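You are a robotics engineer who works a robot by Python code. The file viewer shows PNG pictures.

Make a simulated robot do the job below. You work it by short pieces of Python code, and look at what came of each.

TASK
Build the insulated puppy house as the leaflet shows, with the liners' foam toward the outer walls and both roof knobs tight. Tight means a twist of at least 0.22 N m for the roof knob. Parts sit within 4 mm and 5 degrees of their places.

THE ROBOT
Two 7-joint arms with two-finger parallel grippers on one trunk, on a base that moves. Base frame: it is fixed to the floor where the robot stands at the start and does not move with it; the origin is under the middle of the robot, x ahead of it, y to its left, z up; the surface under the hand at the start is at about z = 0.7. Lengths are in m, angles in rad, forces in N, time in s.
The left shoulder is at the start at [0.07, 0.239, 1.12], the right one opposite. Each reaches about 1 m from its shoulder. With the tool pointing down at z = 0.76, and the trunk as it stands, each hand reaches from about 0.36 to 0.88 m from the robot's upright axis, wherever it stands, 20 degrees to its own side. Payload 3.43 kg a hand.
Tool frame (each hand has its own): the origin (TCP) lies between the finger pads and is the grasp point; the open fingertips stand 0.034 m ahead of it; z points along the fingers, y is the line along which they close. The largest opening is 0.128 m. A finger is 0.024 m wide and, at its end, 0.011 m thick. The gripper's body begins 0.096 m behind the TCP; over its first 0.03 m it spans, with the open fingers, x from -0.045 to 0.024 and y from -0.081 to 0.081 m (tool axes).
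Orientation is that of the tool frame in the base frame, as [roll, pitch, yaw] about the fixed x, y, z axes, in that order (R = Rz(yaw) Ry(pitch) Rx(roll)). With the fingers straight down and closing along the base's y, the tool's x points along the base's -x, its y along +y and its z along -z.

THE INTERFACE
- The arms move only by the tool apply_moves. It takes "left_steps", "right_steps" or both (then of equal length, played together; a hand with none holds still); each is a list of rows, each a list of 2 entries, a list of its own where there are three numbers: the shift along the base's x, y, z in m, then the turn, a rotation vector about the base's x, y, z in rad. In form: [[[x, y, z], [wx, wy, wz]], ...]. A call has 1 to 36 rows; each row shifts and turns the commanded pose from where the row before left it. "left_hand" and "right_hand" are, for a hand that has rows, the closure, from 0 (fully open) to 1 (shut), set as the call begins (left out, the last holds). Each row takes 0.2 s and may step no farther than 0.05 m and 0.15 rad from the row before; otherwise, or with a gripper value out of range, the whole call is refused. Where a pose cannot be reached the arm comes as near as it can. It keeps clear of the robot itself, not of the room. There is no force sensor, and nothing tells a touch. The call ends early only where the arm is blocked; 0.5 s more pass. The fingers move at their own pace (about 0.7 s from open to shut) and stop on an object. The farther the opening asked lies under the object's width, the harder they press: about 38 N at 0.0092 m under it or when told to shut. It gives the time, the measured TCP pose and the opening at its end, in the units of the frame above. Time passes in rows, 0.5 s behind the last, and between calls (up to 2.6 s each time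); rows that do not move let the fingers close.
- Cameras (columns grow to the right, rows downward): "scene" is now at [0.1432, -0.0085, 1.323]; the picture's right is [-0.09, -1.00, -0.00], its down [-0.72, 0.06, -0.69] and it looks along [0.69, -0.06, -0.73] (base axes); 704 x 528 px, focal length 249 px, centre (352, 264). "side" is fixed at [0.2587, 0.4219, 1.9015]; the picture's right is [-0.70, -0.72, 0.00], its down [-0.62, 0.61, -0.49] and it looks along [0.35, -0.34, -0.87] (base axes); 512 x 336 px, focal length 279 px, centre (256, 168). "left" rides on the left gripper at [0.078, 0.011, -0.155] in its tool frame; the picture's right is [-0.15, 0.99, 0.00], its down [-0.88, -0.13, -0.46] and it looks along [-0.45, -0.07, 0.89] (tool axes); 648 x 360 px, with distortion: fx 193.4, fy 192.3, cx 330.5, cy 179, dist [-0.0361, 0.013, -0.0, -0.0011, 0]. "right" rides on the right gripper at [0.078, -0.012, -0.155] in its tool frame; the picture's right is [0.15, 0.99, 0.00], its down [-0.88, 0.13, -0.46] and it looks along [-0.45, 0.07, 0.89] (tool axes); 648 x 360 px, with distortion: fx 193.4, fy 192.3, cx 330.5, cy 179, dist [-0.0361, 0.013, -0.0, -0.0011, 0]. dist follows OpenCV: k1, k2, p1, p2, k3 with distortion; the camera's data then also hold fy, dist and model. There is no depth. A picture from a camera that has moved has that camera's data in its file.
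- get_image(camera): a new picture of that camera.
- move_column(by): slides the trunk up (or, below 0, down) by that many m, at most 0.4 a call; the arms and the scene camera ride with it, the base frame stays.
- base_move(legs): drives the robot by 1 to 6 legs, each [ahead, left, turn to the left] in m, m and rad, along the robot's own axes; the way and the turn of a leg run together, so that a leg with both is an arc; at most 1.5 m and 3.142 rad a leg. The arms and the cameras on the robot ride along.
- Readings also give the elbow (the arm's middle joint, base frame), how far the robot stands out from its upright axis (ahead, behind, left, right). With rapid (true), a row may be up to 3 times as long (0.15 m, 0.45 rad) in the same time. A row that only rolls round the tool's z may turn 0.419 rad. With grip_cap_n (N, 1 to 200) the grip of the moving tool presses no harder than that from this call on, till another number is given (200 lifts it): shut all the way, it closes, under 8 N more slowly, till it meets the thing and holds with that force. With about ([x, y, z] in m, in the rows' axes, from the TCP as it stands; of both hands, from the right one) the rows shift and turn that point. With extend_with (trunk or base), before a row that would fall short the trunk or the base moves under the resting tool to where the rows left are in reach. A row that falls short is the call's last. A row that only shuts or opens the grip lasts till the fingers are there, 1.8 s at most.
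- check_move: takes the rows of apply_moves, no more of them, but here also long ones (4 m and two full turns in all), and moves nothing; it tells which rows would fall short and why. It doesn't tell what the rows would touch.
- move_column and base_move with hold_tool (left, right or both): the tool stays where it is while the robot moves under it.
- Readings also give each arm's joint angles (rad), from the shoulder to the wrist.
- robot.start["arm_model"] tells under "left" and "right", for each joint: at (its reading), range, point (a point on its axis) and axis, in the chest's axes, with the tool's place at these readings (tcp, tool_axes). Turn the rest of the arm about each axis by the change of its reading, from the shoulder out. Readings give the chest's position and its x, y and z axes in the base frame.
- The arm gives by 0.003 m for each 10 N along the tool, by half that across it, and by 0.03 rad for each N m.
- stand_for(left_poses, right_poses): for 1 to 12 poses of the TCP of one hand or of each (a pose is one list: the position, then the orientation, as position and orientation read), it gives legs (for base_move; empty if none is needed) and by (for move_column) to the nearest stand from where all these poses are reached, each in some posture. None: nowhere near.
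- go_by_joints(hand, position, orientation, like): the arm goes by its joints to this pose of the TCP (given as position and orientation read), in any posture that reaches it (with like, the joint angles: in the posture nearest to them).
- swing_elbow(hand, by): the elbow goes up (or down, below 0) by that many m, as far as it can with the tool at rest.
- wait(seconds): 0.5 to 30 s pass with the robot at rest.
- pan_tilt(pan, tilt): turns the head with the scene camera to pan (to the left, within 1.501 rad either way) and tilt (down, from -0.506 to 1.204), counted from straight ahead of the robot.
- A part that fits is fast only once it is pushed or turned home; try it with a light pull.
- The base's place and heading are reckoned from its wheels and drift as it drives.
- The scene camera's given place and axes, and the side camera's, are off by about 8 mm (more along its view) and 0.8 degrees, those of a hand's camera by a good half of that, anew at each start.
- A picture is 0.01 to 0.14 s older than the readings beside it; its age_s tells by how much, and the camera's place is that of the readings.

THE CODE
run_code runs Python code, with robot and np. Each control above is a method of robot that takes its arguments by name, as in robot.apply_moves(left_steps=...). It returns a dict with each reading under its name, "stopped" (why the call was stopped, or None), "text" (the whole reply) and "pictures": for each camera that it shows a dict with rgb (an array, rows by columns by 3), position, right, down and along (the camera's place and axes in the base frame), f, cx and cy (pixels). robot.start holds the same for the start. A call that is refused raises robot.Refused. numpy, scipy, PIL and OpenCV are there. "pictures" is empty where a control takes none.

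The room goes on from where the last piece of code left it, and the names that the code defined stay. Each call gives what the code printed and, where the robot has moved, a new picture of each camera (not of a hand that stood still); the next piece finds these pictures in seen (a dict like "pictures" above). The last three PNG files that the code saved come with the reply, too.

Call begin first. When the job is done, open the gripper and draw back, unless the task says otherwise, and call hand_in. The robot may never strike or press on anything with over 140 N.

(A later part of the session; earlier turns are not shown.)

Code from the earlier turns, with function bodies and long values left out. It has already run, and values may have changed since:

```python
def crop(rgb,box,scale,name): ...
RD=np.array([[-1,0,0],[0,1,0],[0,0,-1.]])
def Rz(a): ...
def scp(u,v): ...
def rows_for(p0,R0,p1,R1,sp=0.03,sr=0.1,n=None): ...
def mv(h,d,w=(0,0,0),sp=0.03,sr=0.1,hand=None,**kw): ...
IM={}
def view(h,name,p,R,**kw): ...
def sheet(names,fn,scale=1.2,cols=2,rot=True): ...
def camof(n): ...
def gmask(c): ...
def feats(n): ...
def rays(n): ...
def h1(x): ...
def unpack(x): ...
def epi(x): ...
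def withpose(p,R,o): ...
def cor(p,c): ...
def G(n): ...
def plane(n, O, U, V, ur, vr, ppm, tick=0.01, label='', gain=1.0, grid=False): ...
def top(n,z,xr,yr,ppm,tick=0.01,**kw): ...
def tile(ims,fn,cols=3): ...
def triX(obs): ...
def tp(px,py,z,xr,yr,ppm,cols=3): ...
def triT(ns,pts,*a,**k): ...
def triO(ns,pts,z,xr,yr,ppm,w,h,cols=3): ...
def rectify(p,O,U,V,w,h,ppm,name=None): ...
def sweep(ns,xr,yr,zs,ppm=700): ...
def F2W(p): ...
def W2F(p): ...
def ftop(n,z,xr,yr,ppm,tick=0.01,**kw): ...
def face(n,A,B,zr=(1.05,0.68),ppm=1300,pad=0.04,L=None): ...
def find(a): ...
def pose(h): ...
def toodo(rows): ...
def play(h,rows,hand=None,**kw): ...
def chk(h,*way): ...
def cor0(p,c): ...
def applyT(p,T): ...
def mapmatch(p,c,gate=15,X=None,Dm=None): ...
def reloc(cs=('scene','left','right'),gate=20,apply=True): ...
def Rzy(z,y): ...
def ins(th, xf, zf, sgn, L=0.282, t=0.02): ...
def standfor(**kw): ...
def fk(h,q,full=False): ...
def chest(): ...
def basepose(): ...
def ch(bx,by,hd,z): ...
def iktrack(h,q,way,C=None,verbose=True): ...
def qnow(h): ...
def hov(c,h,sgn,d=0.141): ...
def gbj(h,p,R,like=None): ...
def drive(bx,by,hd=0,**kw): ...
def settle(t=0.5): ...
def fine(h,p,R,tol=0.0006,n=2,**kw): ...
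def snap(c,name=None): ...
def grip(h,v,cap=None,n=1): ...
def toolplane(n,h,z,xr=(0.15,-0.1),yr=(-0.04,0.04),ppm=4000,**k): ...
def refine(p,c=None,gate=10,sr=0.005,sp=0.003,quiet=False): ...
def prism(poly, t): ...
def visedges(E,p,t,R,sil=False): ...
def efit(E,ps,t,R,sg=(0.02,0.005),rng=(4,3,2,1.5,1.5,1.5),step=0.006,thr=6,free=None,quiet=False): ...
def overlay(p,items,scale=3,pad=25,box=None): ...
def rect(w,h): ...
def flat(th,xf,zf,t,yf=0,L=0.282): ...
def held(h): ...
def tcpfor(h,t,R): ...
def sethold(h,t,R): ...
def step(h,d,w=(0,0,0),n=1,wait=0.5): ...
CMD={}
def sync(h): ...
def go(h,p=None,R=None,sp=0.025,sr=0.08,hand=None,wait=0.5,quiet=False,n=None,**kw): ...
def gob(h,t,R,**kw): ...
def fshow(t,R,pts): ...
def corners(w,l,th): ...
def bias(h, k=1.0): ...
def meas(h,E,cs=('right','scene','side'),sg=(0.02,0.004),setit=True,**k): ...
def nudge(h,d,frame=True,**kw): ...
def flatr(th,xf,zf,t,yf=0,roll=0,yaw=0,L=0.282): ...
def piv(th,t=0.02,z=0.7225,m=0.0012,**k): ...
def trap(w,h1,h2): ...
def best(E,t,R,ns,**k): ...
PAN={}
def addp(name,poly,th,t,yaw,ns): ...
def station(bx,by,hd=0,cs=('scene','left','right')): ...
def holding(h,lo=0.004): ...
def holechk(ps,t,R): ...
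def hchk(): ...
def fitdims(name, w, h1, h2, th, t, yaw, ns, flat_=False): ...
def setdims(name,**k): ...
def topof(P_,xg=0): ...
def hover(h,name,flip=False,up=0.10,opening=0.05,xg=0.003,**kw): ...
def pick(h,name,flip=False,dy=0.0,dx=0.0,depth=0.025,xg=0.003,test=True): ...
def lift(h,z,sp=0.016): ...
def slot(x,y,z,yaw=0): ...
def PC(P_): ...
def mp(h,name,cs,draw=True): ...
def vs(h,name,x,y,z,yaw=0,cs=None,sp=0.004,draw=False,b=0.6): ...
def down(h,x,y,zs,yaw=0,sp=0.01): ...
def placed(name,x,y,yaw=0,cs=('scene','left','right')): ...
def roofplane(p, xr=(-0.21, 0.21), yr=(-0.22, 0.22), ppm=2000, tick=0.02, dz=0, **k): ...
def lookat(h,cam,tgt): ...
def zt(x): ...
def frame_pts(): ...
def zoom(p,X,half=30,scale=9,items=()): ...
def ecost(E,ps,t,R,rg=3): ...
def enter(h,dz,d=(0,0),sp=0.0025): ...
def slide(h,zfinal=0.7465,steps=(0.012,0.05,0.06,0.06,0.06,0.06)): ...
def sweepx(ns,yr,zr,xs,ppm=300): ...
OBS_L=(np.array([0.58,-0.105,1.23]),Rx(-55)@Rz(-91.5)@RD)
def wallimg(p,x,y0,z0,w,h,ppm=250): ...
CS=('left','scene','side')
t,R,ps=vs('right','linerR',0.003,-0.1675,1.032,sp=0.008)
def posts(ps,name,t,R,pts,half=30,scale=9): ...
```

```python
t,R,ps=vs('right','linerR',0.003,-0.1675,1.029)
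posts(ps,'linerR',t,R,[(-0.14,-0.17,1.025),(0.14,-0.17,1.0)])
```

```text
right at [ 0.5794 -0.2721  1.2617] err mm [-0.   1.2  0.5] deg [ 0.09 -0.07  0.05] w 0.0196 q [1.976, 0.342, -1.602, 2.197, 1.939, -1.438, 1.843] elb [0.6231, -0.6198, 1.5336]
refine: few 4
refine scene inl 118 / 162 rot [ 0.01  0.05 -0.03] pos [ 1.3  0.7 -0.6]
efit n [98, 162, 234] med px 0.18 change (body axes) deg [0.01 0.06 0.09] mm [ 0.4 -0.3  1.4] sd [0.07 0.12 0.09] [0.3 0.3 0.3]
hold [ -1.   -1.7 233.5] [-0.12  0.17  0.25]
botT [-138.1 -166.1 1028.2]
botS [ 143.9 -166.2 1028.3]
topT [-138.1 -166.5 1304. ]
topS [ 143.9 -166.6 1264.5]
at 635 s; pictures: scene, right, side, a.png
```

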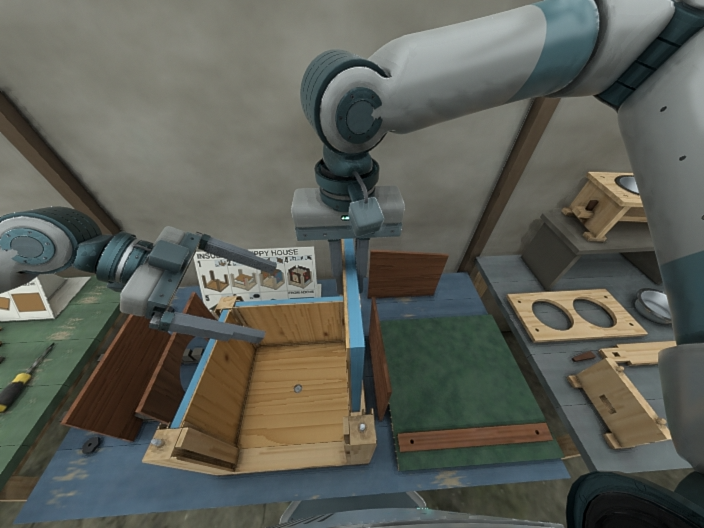

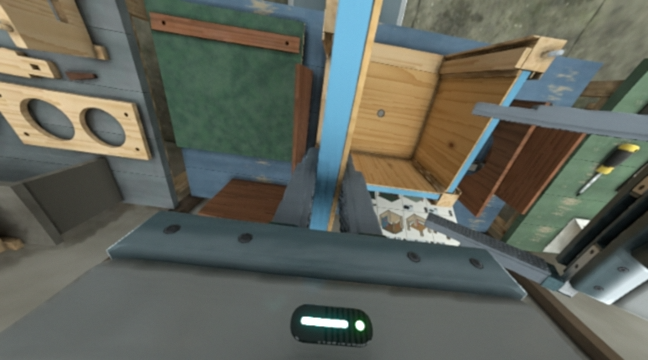

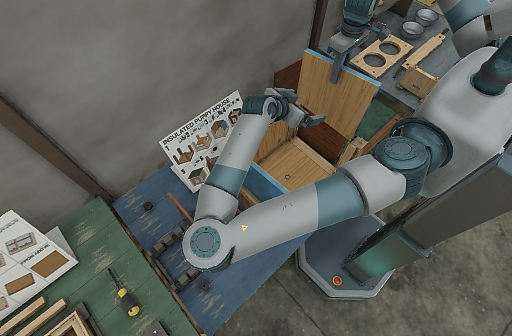

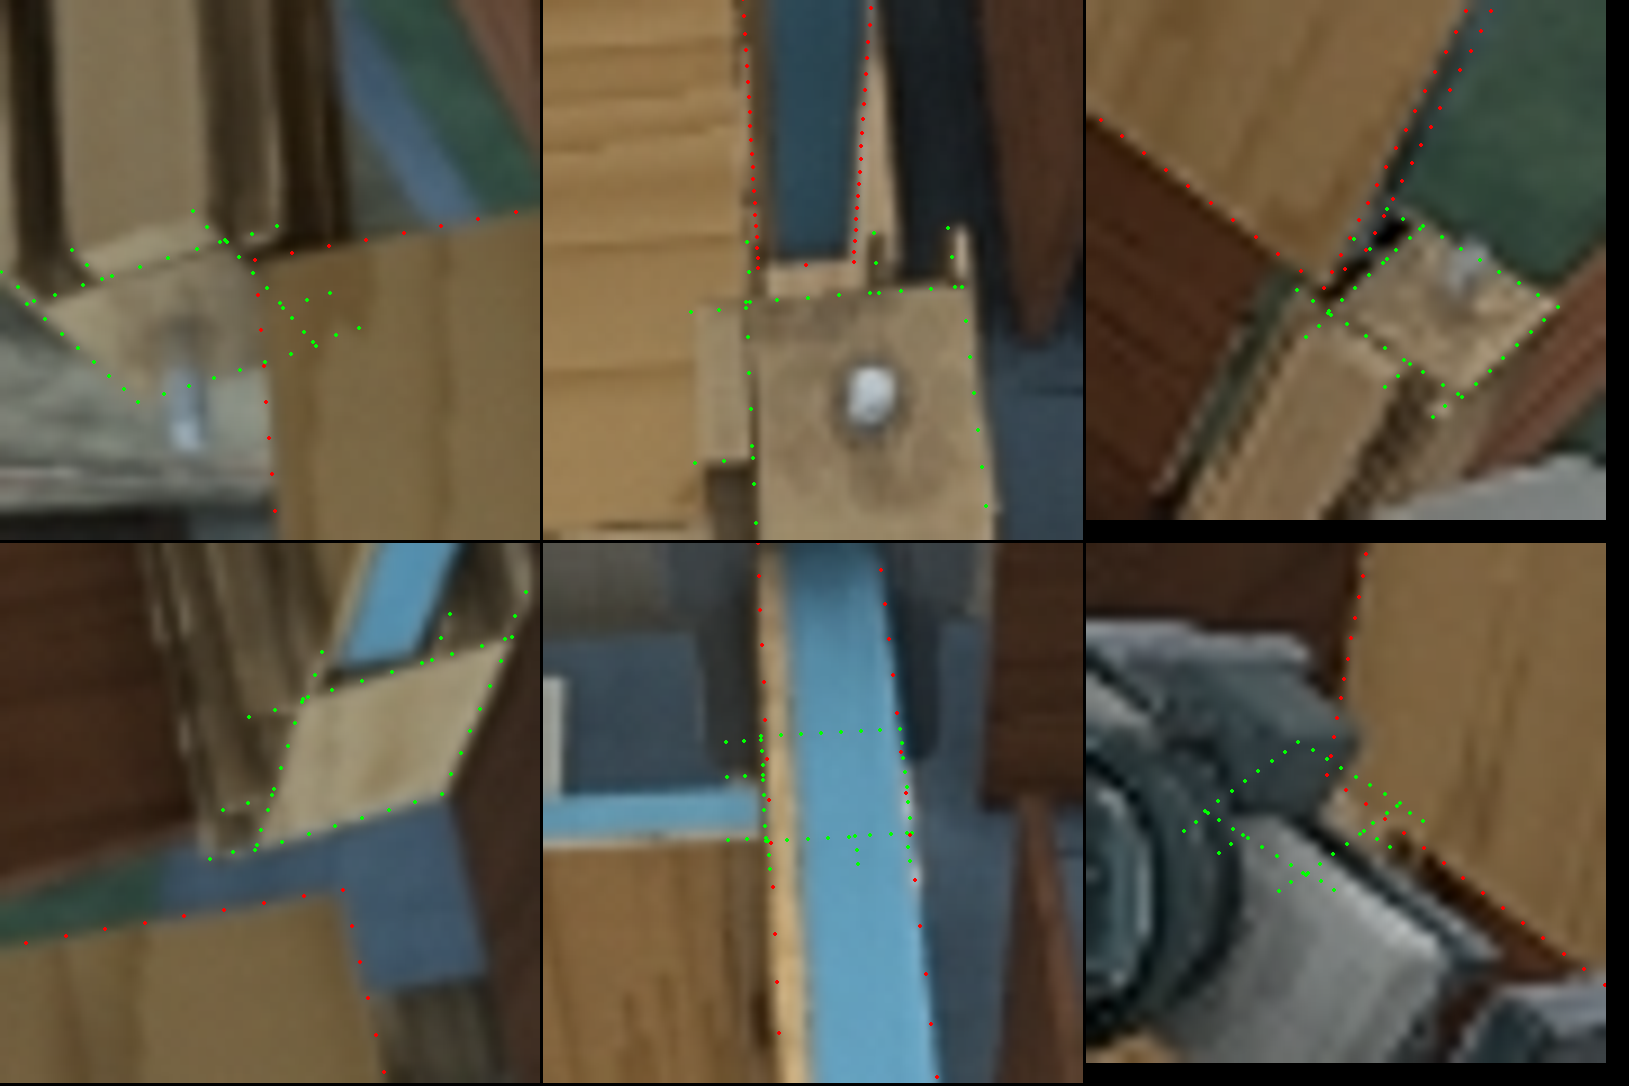

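```python
nudge('right',[0,-0.0014,0],sp=0.002)
enter('right',0.013)
t,R,ps=mp('right','linerR',CS,False)
posts(ps,'linerR',t,R,[(-0.14,-0.17,1.025),(0.14,-0.17,1.0)])
```

```text
right at [ 0.5796 -0.274   1.2622] err mm [0.3 0.7 1. ] deg [ 0.09  0.04 -0.18] w 0.0196 q [1.976, 0.347, -1.6, 2.199, 1.939, -1.438, 1.841] elb [0.6261, -0.6182, 1.5297]
entered mm [ -0.5  -0.5 -16. ] of 13.0 turn deg [ 0.06 -0.12  0.11]
refine: few 3
refine scene inl 116 / 156 rot [-0.    0.06 -0.02] pos [ 1.5  0.7 -0.3]
efit n [112, 153, 235] med px 0.20 change (body axes) deg [ 0.19  0.09 -0.05] mm [-0.3 -0.9 -1.9] sd [0.07 0.12 0.08] [0.3 0.2 0.2]
hold [ -1.4  -2.6 231.6] [0.07 0.26 0.2 ]
botT [-138.  -169.  1014.8]
botS [ 144.  -169.5 1014.4]
topT [-137.6 -168.8 1290.6]
topS [ 144.3 -169.3 1250.6]
at 639 s; pictures: scene, right, side, a.png
```

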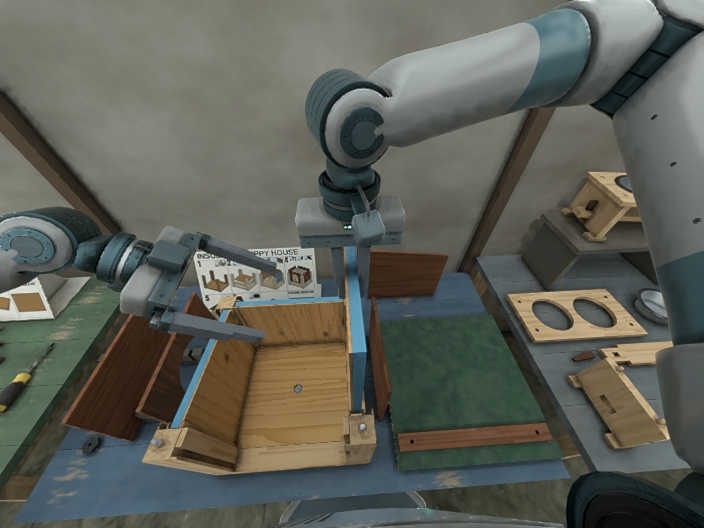

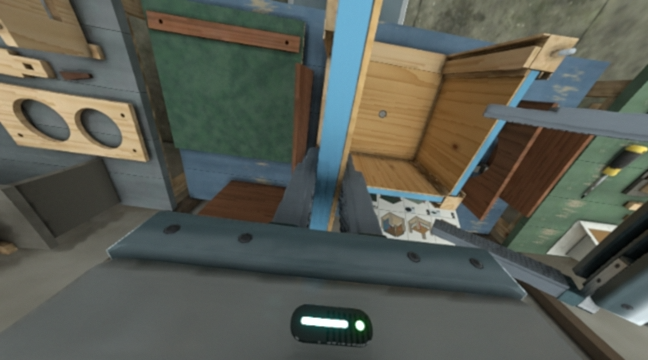

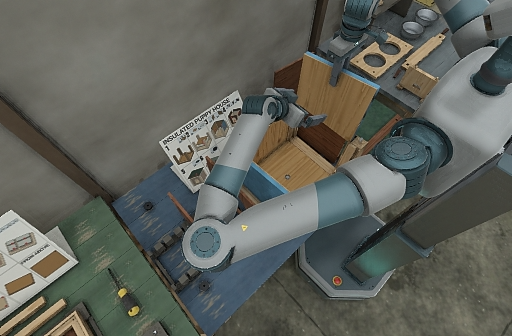

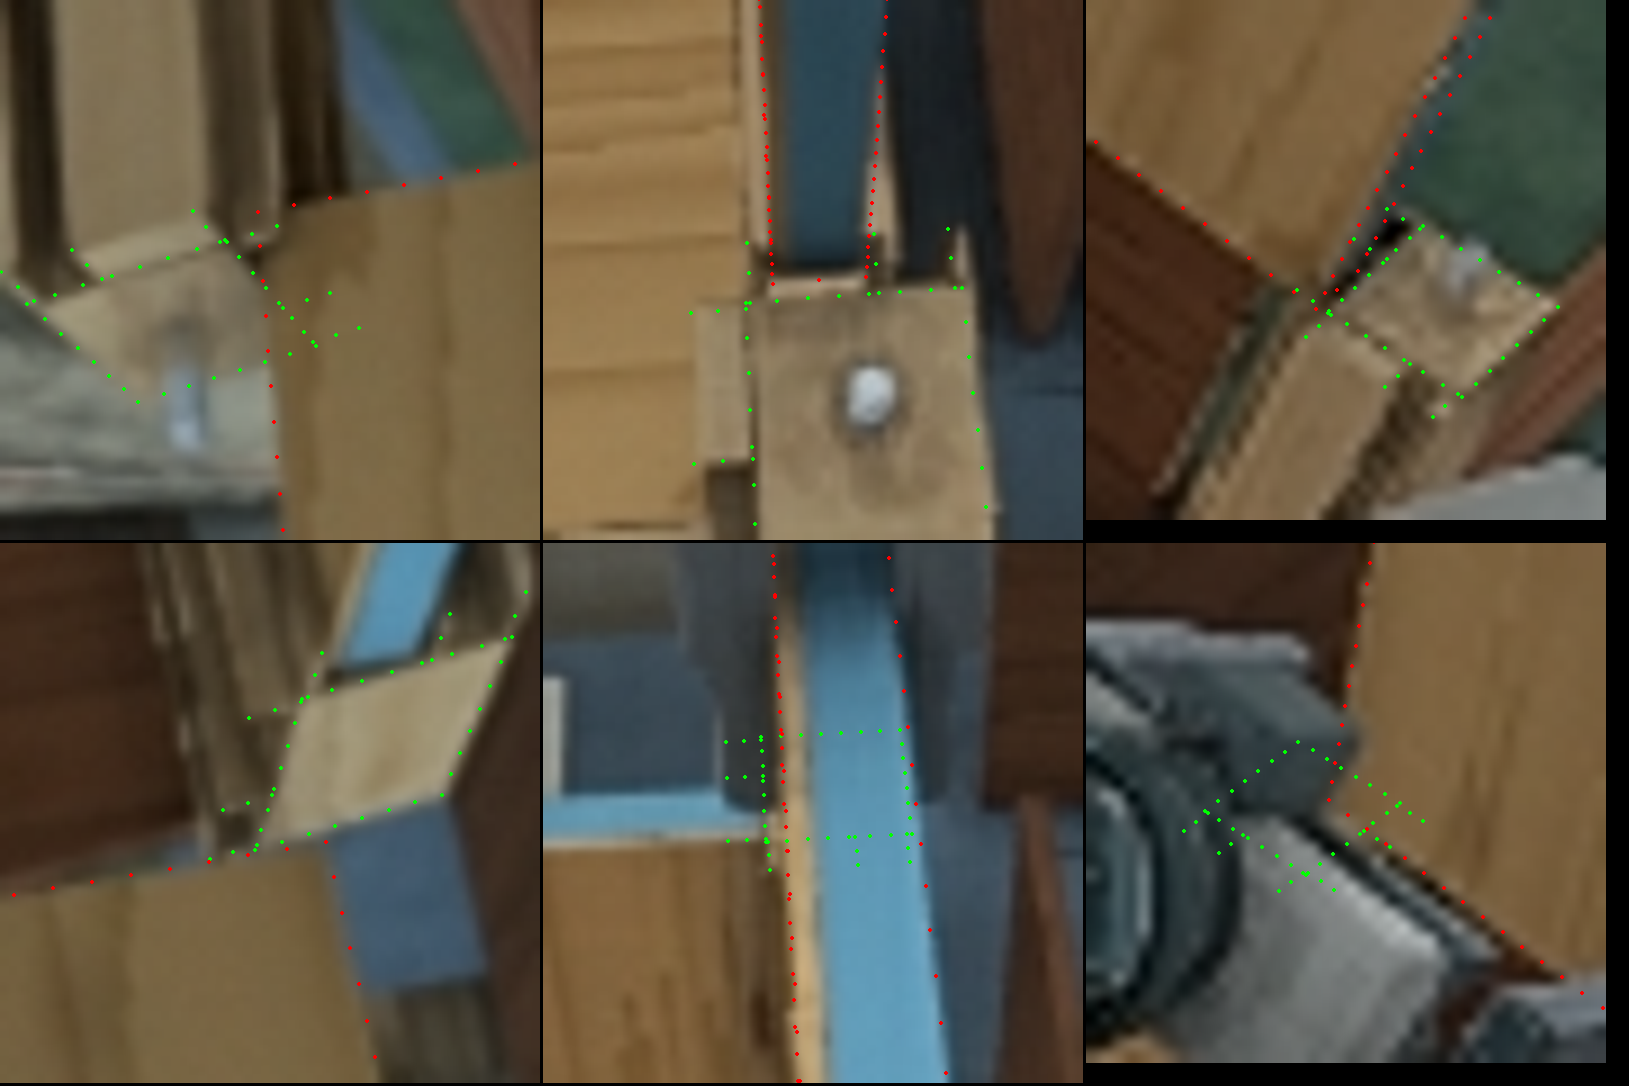

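```python
t,R,ps=vs('right','linerR',-0.0007,-0.168,0.992,sp=0.003)
posts(ps,'linerR',t,R,[(-0.14,-0.17,1.025),(0.14,-0.17,0.99)])
```

```text
right at [ 0.5751 -0.2731  1.2249] err mm [-0.   0.3  1.3] deg [-0.28 -0.02 -0.04] w 0.0196 q [1.925, 0.332, -1.648, 2.241, 1.854, -1.403, 1.89] elb [0.6318, -0.6116, 1.5105]
refine: few 1
refine scene inl 109 / 138 rot [ 0.    0.06 -0.01] pos [ 1.7  0.5 -0.6]
efit n [132, 159, 241] med px 0.19 change (body axes) deg [-0.1  -0.02 -0.16] mm [0.1 0.7 1.1] sd [0.08 0.12 0.09] [0.3 0.3 0.3]
hold [ -1.3  -2.  232.7] [-0.02  0.24  0.04]
botT [-141.7 -168.5  992. ]
botS [ 140.3 -167.9  992.3]
topT [-141.9 -167.6 1267.8]
topS [ 140.1 -167.2 1228.5]
at 642 s; pictures: scene, right, side, a.png
```

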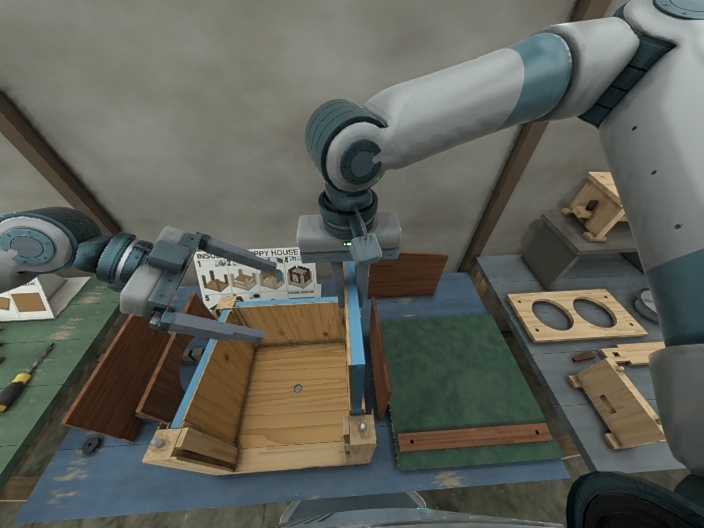

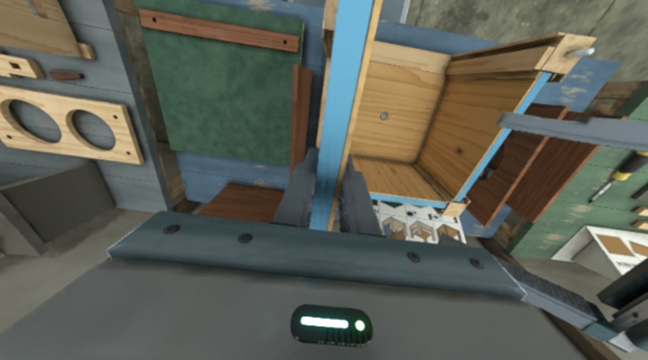

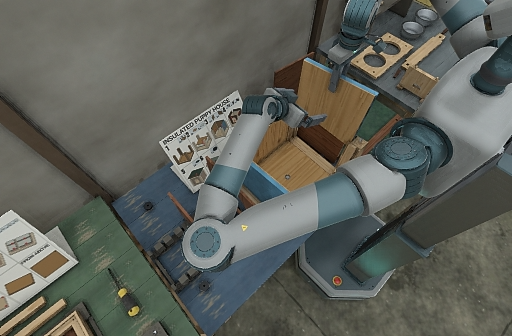

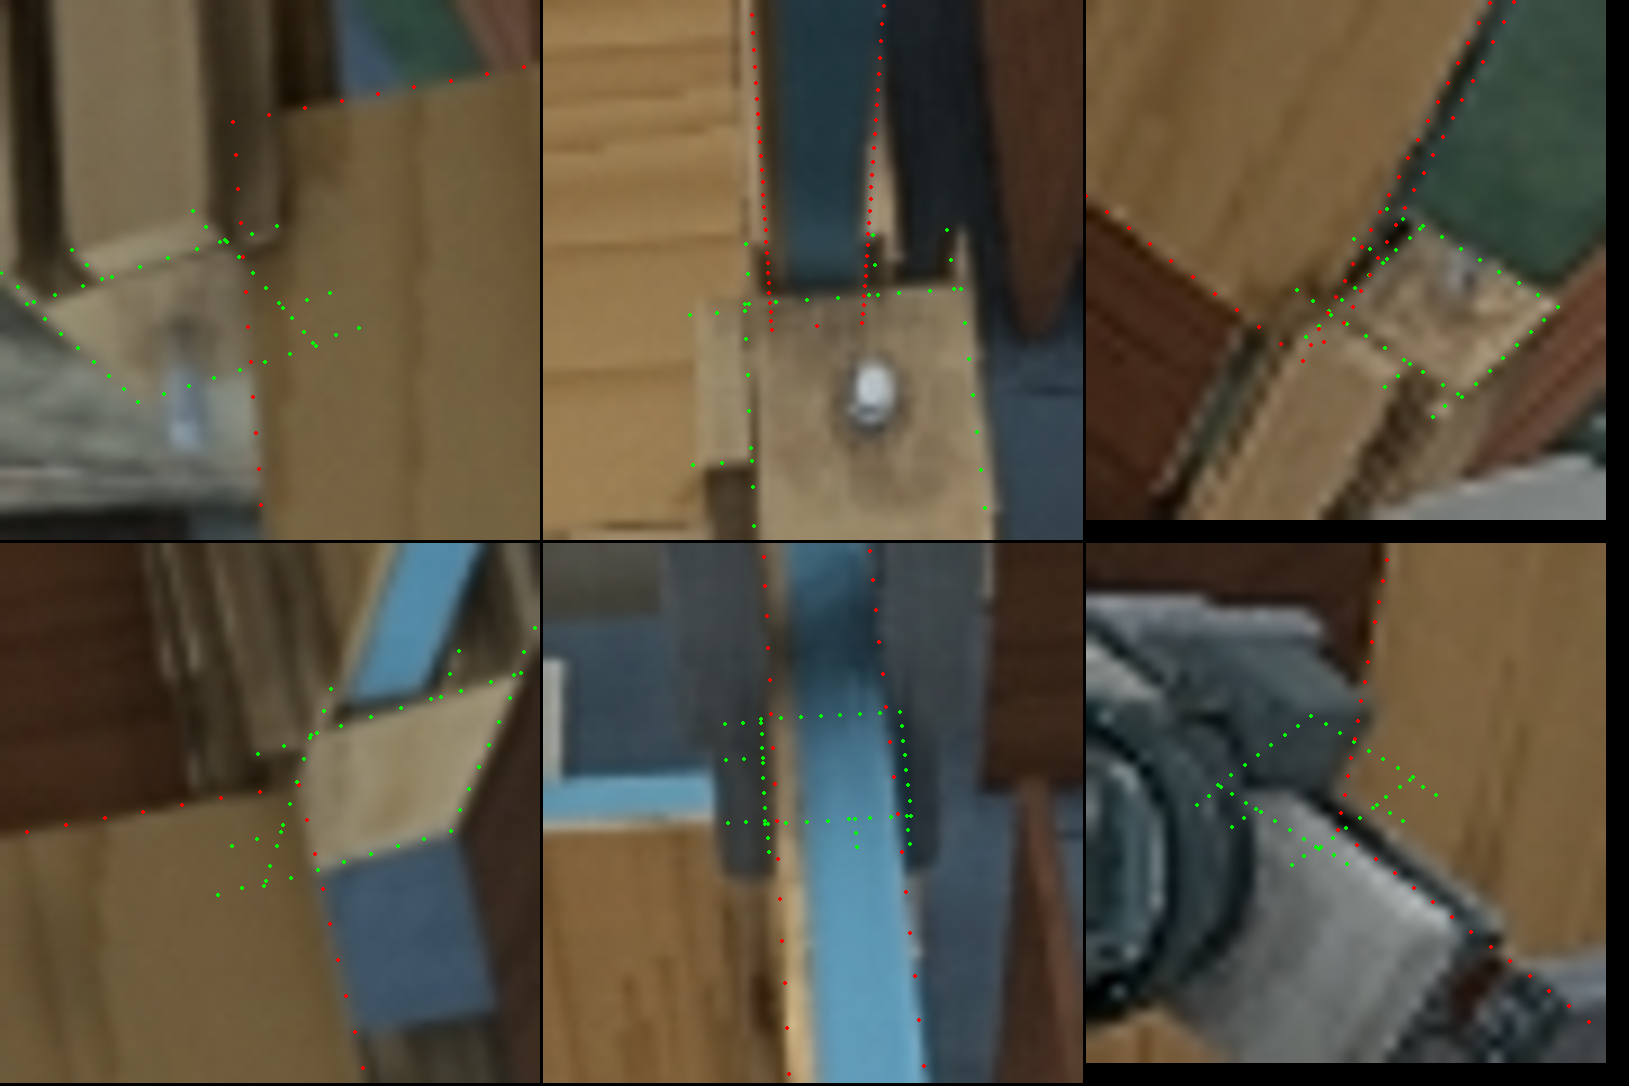

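```python
enter('right',0.016)
settle();ps=[refine(snap(c)) if c!='side' else snap(c) for c in CS];t,R=held('right');fshow(t,R,PC(PAN['linerR']))
posts(ps,'linerR',t,R,[(-0.14,-0.17,1.025),(0.14,-0.17,0.99)])
```

```text
entered mm [ -0.    0.1 -16.5] of 16.0 turn deg [-0.01 -0.23 -0.11]
refine: few 6
refine scene inl 107 / 147 rot [ 0.02  0.08 -0.02] pos [ 1.8  0.5 -0.2]
botT [-140.9 -168.1  975. ]
botS [ 141.1 -168.1  976.4]
topT [-142.2 -167.3 1250.8]
topS [ 140.  -167.4 1212.6]
at 644 s; pictures: scene, right, side, a.png
```

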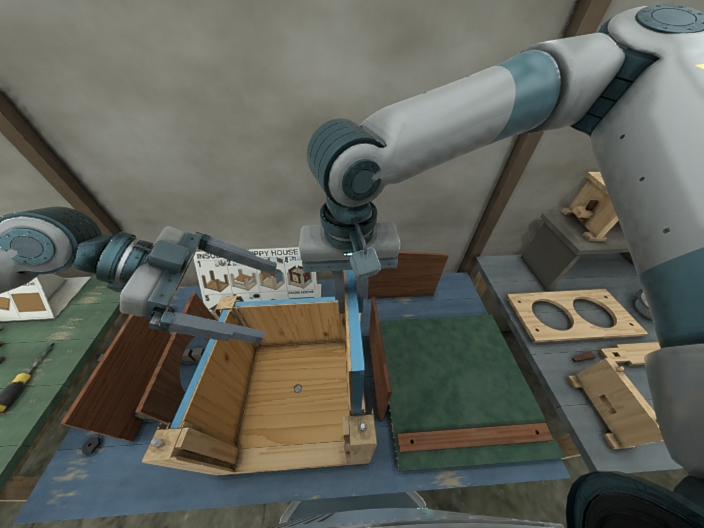

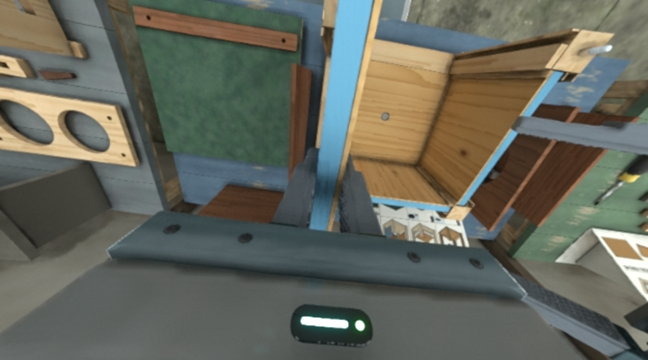

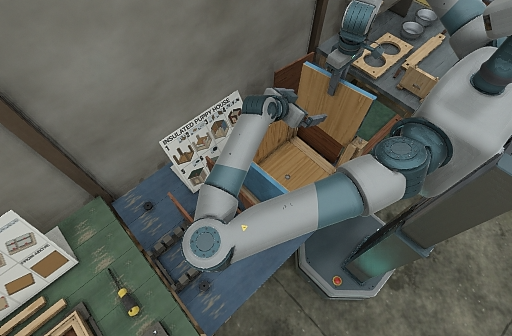

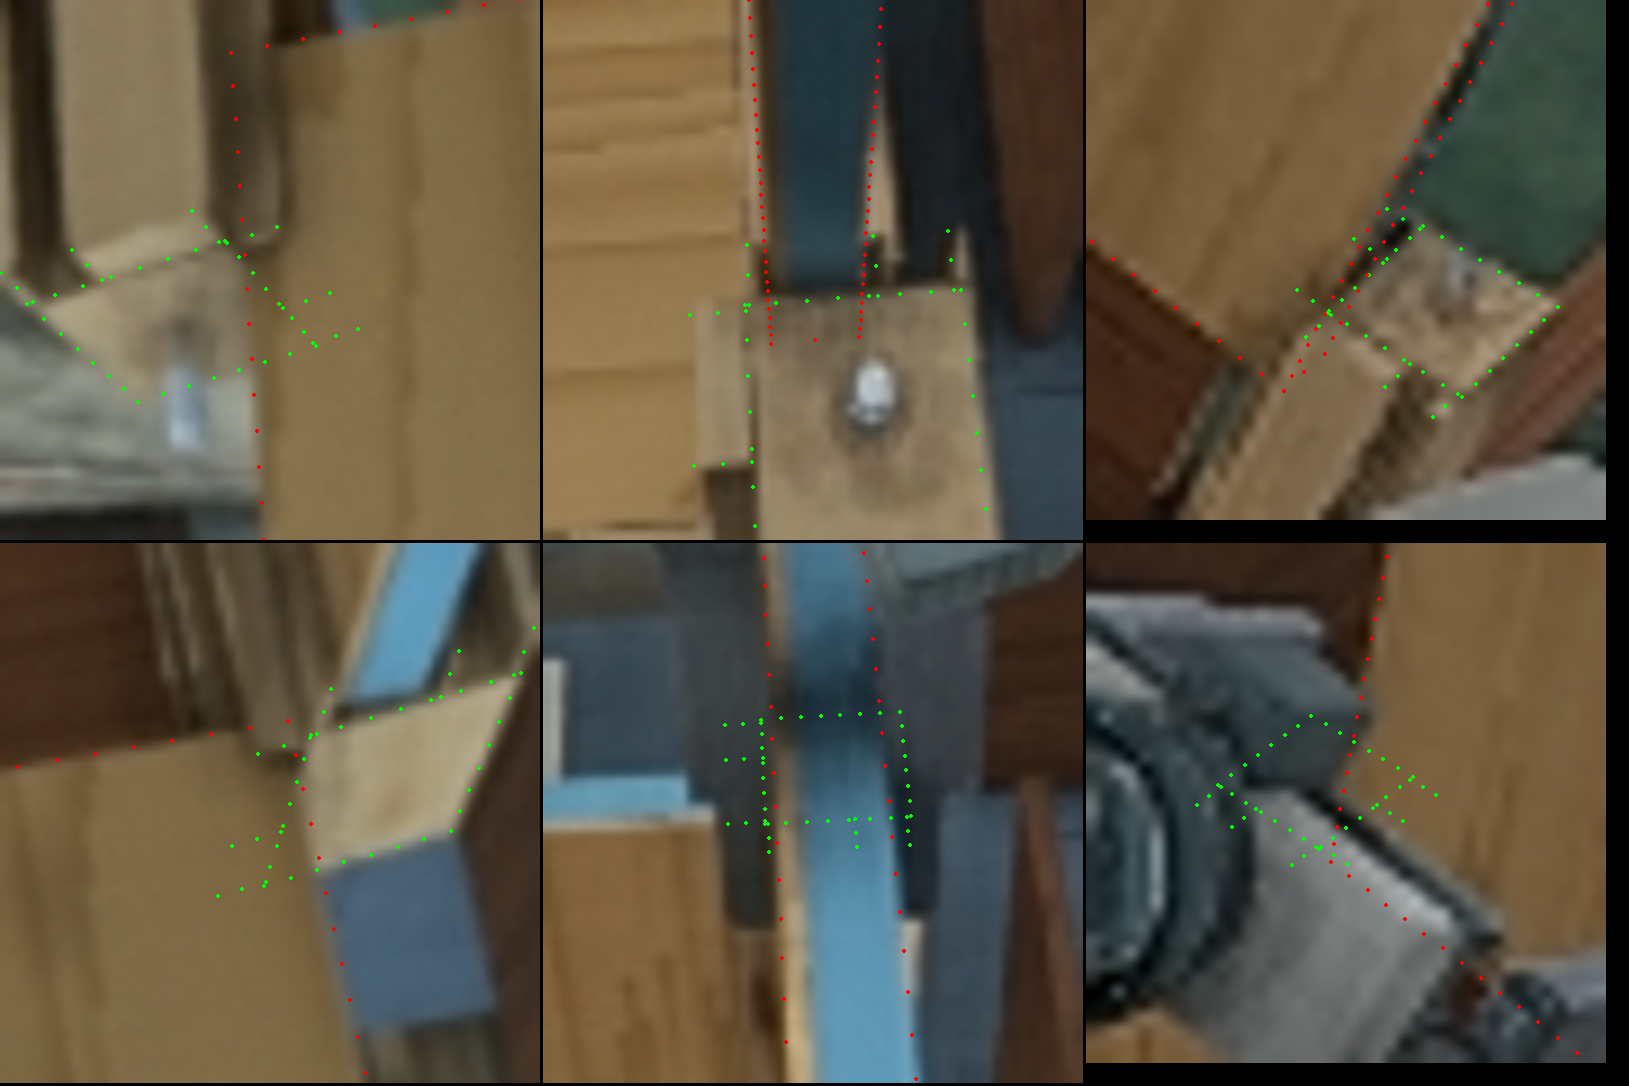

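```python
slide('right',0.7465)
```

```text
right at [ 0.5757 -0.2727  1.196 ] err mm [0.6 0.7 0.4] deg [-0.17 -0.14 -0.16] w 0.0196 q [1.88, 0.325, -1.688, 2.264, 1.778, -1.377, 1.92] elb [0.6436, -0.6086, 1.4946]
right at [ 0.5744 -0.2745  1.1484] err mm [-0.7 -1.1  2.8] deg [-0.16  0.03 -0.04] w 0.0196 q [1.808, 0.309, -1.768, 2.274, 1.658, -1.335, 1.953] elb [0.6524, -0.6022, 1.4616]
right at [ 0.5765 -0.2731  1.0875] err mm [1.4 0.3 1.9] deg [-0.33  0.09 -0.04] w 0.0196 q [1.702, 0.288, -1.855, 2.262, 1.506, -1.307, 1.983] elb [0.6613, -0.5971, 1.4187]
right at [ 0.5754 -0.2739  1.0281] err mm [ 0.3 -0.5  2.5] deg [-0.04  0.03 -0.1 ] w 0.0196 q [1.607, 0.274, -1.948, 2.231, 1.361, -1.264, 2.004] elb [0.6666, -0.5905, 1.3731]
right at [ 0.5761 -0.2729  0.9862] err mm [1.  0.5 1.5] deg [-0.04  0.14 -0.1 ] w 0.0196 q [1.534, 0.267, -1.995, 2.189, 1.274, -1.244, 1.998] elb [0.6654, -0.5911, 1.3401]
right at [ 0.5761 -0.2738  0.9794] err mm [ 1.  -0.4  1.6] deg [-0.04  0.14 -0.1 ] w 0.0196 q [1.52, 0.265, -2.002, 2.178, 1.26, -1.241, 1.995] elb [0.6671, -0.5879, 1.3346]
bottom z 0.7466524672335576
at 657 s; pictures: scene, right, side
```

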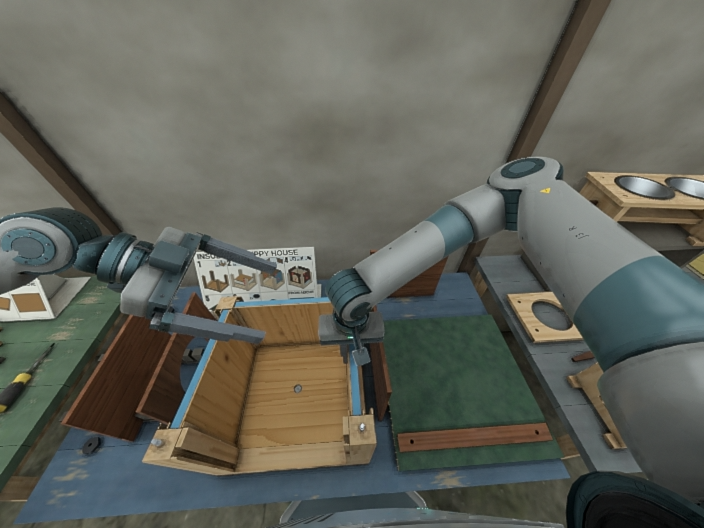

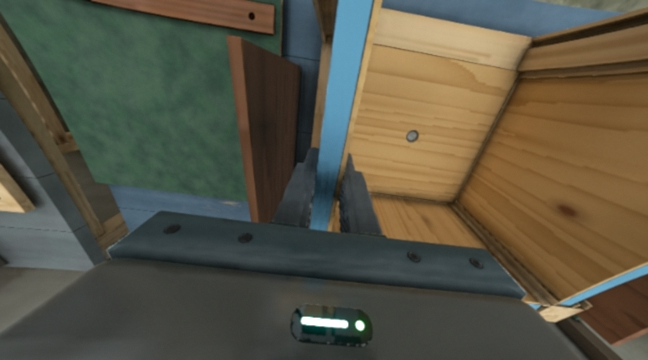

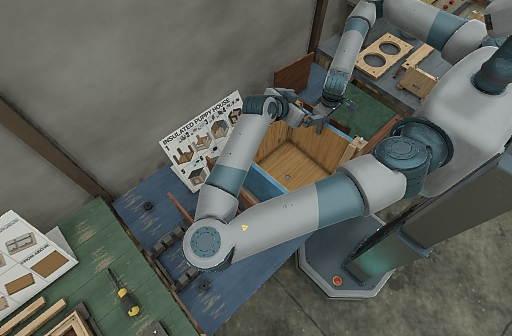

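```python
grip('right',1-0.036/0.128)
go('right',CMD['right'][0]+[0,0,0.13],sp=0.015)
ps=placed('linerR',0,-0.1675,0)
for n in IM:
    p=IM[n]
    try: print(n,np.round(p['position'],2),np.round(p['along'],2))
    except Exception as e: print(n,e)
```

```text
right width 0.0358 [ 0.5745 -0.2728  0.9799]
right at [ 0.5742 -0.2738  1.1071] err mm [-0.9 -0.4 -0.7] deg [-0.22  0.26 -0.1 ] w 0.0358 q [1.74, 0.297, -1.82, 2.272, 1.564, -1.316, 1.974] elb [0.6559, -0.6007, 1.4332]
refine: few 5
sc0 [ 0.14 -0.01  1.31] [ 0.68 -0.05 -0.73]
sd0 [0.26 0.42 1.9 ] [ 0.35 -0.34 -0.87]
l0 [0.63 0.17 1.28] [ 0.44 -0.08 -0.89]
r0 [ 0.39 -0.25  1.18] [ 0.45  0.06 -0.89]
scene1 [ 0.15 -0.01  1.56] [ 0.68 -0.05 -0.73]
right1 [ 0.39 -0.25  1.43] [ 0.45  0.06 -0.89]
left1 [0.63 0.17 1.52] [ 0.44 -0.07 -0.89]
side1 [0.26 0.42 1.9 ] [ 0.35 -0.34 -0.87]
l2 [0.73 0.07 1.19] [ 0.72 -0.08 -0.69]
l3 [0.75 0.05 1.11] [ 0.88 -0.07 -0.47]
l4 [0.64 0.36 1.28] [ 0.45 -0.08 -0.89]
l5 [0.5  0.46 1.28] [ 0.44 -0.08 -0.89]
l6 [0.57 0.36 1.3 ] [ 0.29 -0.35 -0.89]
l7 [0.56 0.6  1.26] [ 0.36 -0.57 -0.74]
l8 [0.51 0.26 1.32] [ 0.45 -0.08 -0.89]
l9 [0.42 0.03 1.29] [ 0.45 -0.08 -0.89]
l10 [ 0.61 -0.01  1.3 ] [ 0.28 -0.07 -0.96]
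l11 [0.7  0.01 1.24] [ 0.45 -0.07 -0.89]
l12 [0.62 0.07 1.31] [-0.   -0.45 -0.89]
l13 [0.64 0.02 1.31] [-0.37 -0.26 -0.89]
l14 [0.54 0.06 1.31] [ 0.32 -0.32 -0.89]
l15 [ 0.54 -0.05  1.31] [ 0.37  0.27 -0.89]
l16 [ 0.57 -0.03  1.31] [ 0.16  0.43 -0.89]
l17 [0.45 0.19 1.31] [ 0.45  0.08 -0.89]
r2 [ 0.43 -0.46  1.3 ] [ 0.45  0.06 -0.89]
r3 [ 0.59 -0.5   1.27] [ 0.45  0.06 -0.89]
r4 [ 0.7  -0.41  1.26] [ 0.6   0.06 -0.8 ]
r5 [ 0.71 -0.23  1.25] [ 0.45  0.06 -0.89]
r6 [ 0.58 -0.23  1.3 ] [ 0.29  0.06 -0.96]
r7 [ 0.41 -0.23  1.29] [ 0.45  0.06 -0.89]
r8 [ 0.55 -0.23  1.31] [ 0.31  0.33 -0.89]
r9 [ 0.57 -0.24  1.31] [ 0.18  0.41 -0.89]
r10 [ 0.57 -0.24  1.31] [ 0.18  0.41 -0.89]
r11 [ 0.53 -0.12  1.3 ] [ 0.43  0.14 -0.89]
r12 [ 0.56 -0.14  1.3 ] [ 0.36 -0.28 -0.89]
r13 [ 0.6  -0.23  1.3 ] [ 0.14 -0.44 -0.89]
scene2 [ 0.14 -0.01  1.57] [ 0.68 -0.05 -0.73]
sc3 [ 0.15 -0.01  1.55] [ 0.68 -0.05 -0.73]
lrobot [0.51 0.32 1.38] [-0.08 -0.44 -0.89]
rf1 [ 0.86 -0.52  1.27] [-0.05  0.46 -0.89]
rf2 [ 0.86 -0.52  1.2 ] [-0.05  0.46 -0.89]
rf3 [ 0.86 -0.52  1.18] [-0.06  0.45 -0.89]
rf4 [ 0.81 -0.53  1.55] [-0.04  0.45 -0.89]
scf4 [ 0.3  -0.21  1.56] [ 0.68 -0.05 -0.73]
rf5 [ 0.86 -0.51  1.27] [-0.05  0.45 -0.89]
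t0 [ 0.47 -0.36  1.23] [ 0.31  0.95 -0.06]
s0 [ 0.03 -0.11  1.57] [ 0.68 -0.05 -0.73]
t1 [0.57 0.41 1.16] [ 0.44 -0.1  -0.89]
s1 [ 0.15 -0.01  1.56] [ 0.68 -0.05 -0.73]
t2 [ 0.86 -0.51  1.14] [-0.05  0.45 -0.89]
s2 [ 0.3  -0.21  1.57] [ 0.68 -0.05 -0.73]
d0 [0.26 0.42 1.9 ] [ 0.35 -0.34 -0.87]
ro1 [ 0.12 -0.57  0.83] [ 0.89  0.42 -0.17]
ro2 [ 0.09 -0.57  0.71] [ 0.89  0.45 -0.1 ]
scB [ 0.25 -0.06  1.56] [ 0.68 -0.05 -0.73]
at 661 s; pictures: scene, right, side, a.png
```

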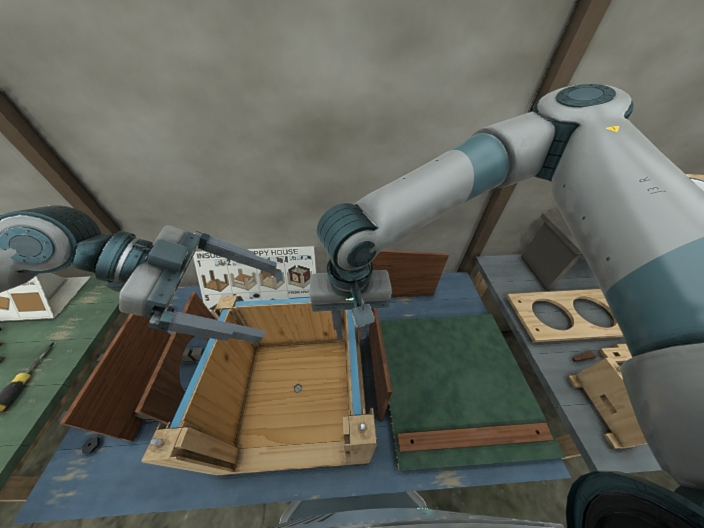

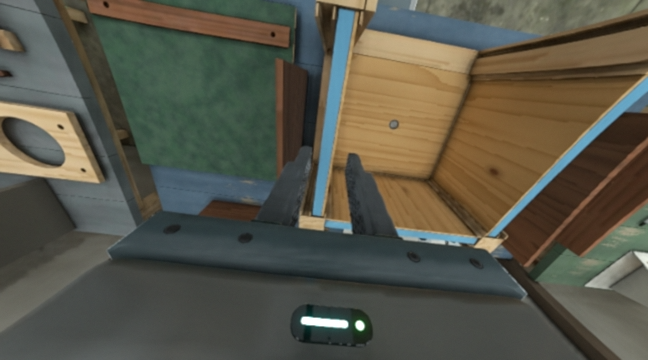

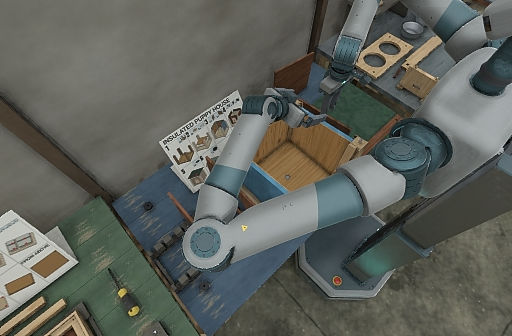

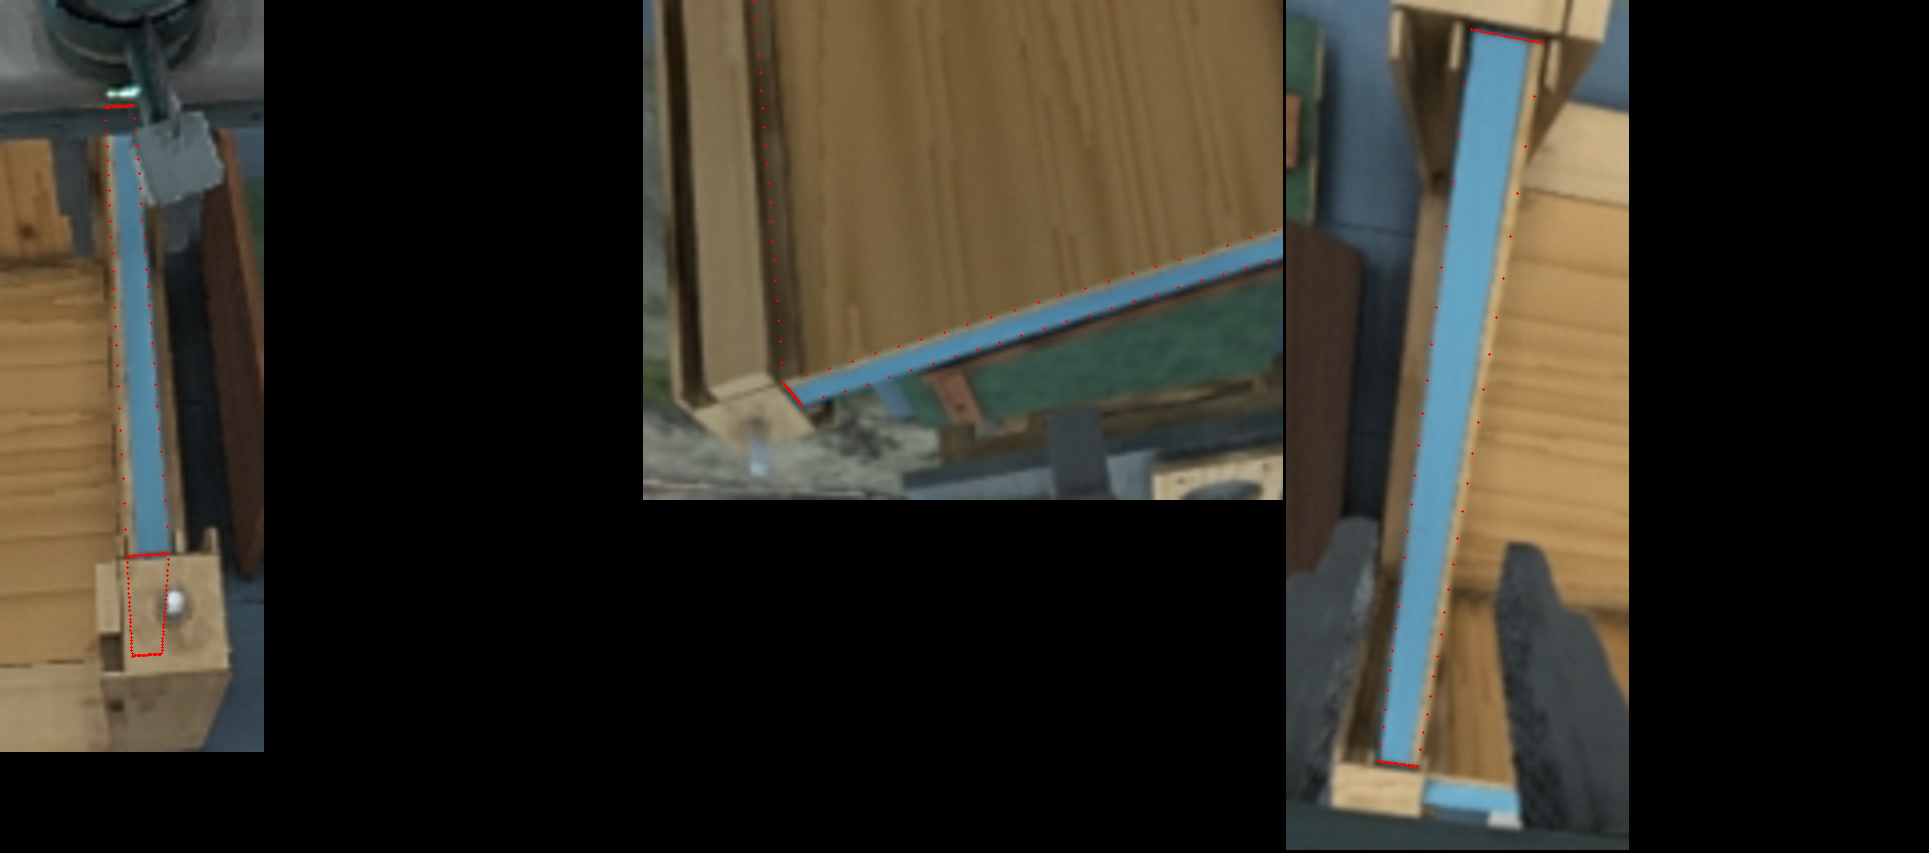

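```python
IM['scR']=refine(snap('scene'))
ims=[]
ims+=fitdims('wallR',0.282,0.2362,0.2758,0.009,[0.622,-0.352,0.70],-1.5,['r2','r3','r7','r6','r12','r13','scR'])
ims+=fitdims('wallL',0.282,0.2362,0.2758,0.009,[0.9273,-0.5096,0.70],-91.9,['r3','r4','r2','r5','scR'])
tile(ims,'a.png',3)
crop(IM['l3']['rgb'],(150,0,560,260),4,'b.png')
```

```text
refine scene inl 106 / 145 rot [-0.01  0.07 -0.02] pos [ 1.6  0.6 -0.2]
wallR
efit n [188, 185, 149, 169, 183, 203, 136] med px 0.23 change (body axes) deg [ 0.27  0.16 -0.02] mm [-2.1 -2.2 -0. ] sd [0.05 0.1  0.05] [0.3 0.2 0.2]
[ 0.6241 -0.3543  0.7   ] yaw/lean [-0.27  0.16 -1.48]
wallL
efit n [34, 69, 6, 51, 159] med px 0.18 change (body axes) deg [ 0.47  0.1  -0.58] mm [ 0.2 -0.   2.6] sd [0.2  0.25 0.28] [0.8 1.3 1.2]
[ 0.9273 -0.5094  0.6974] yaw/lean [ -0.47   0.1  -91.32]
at 661 s; pictures: a.png, b.png
```

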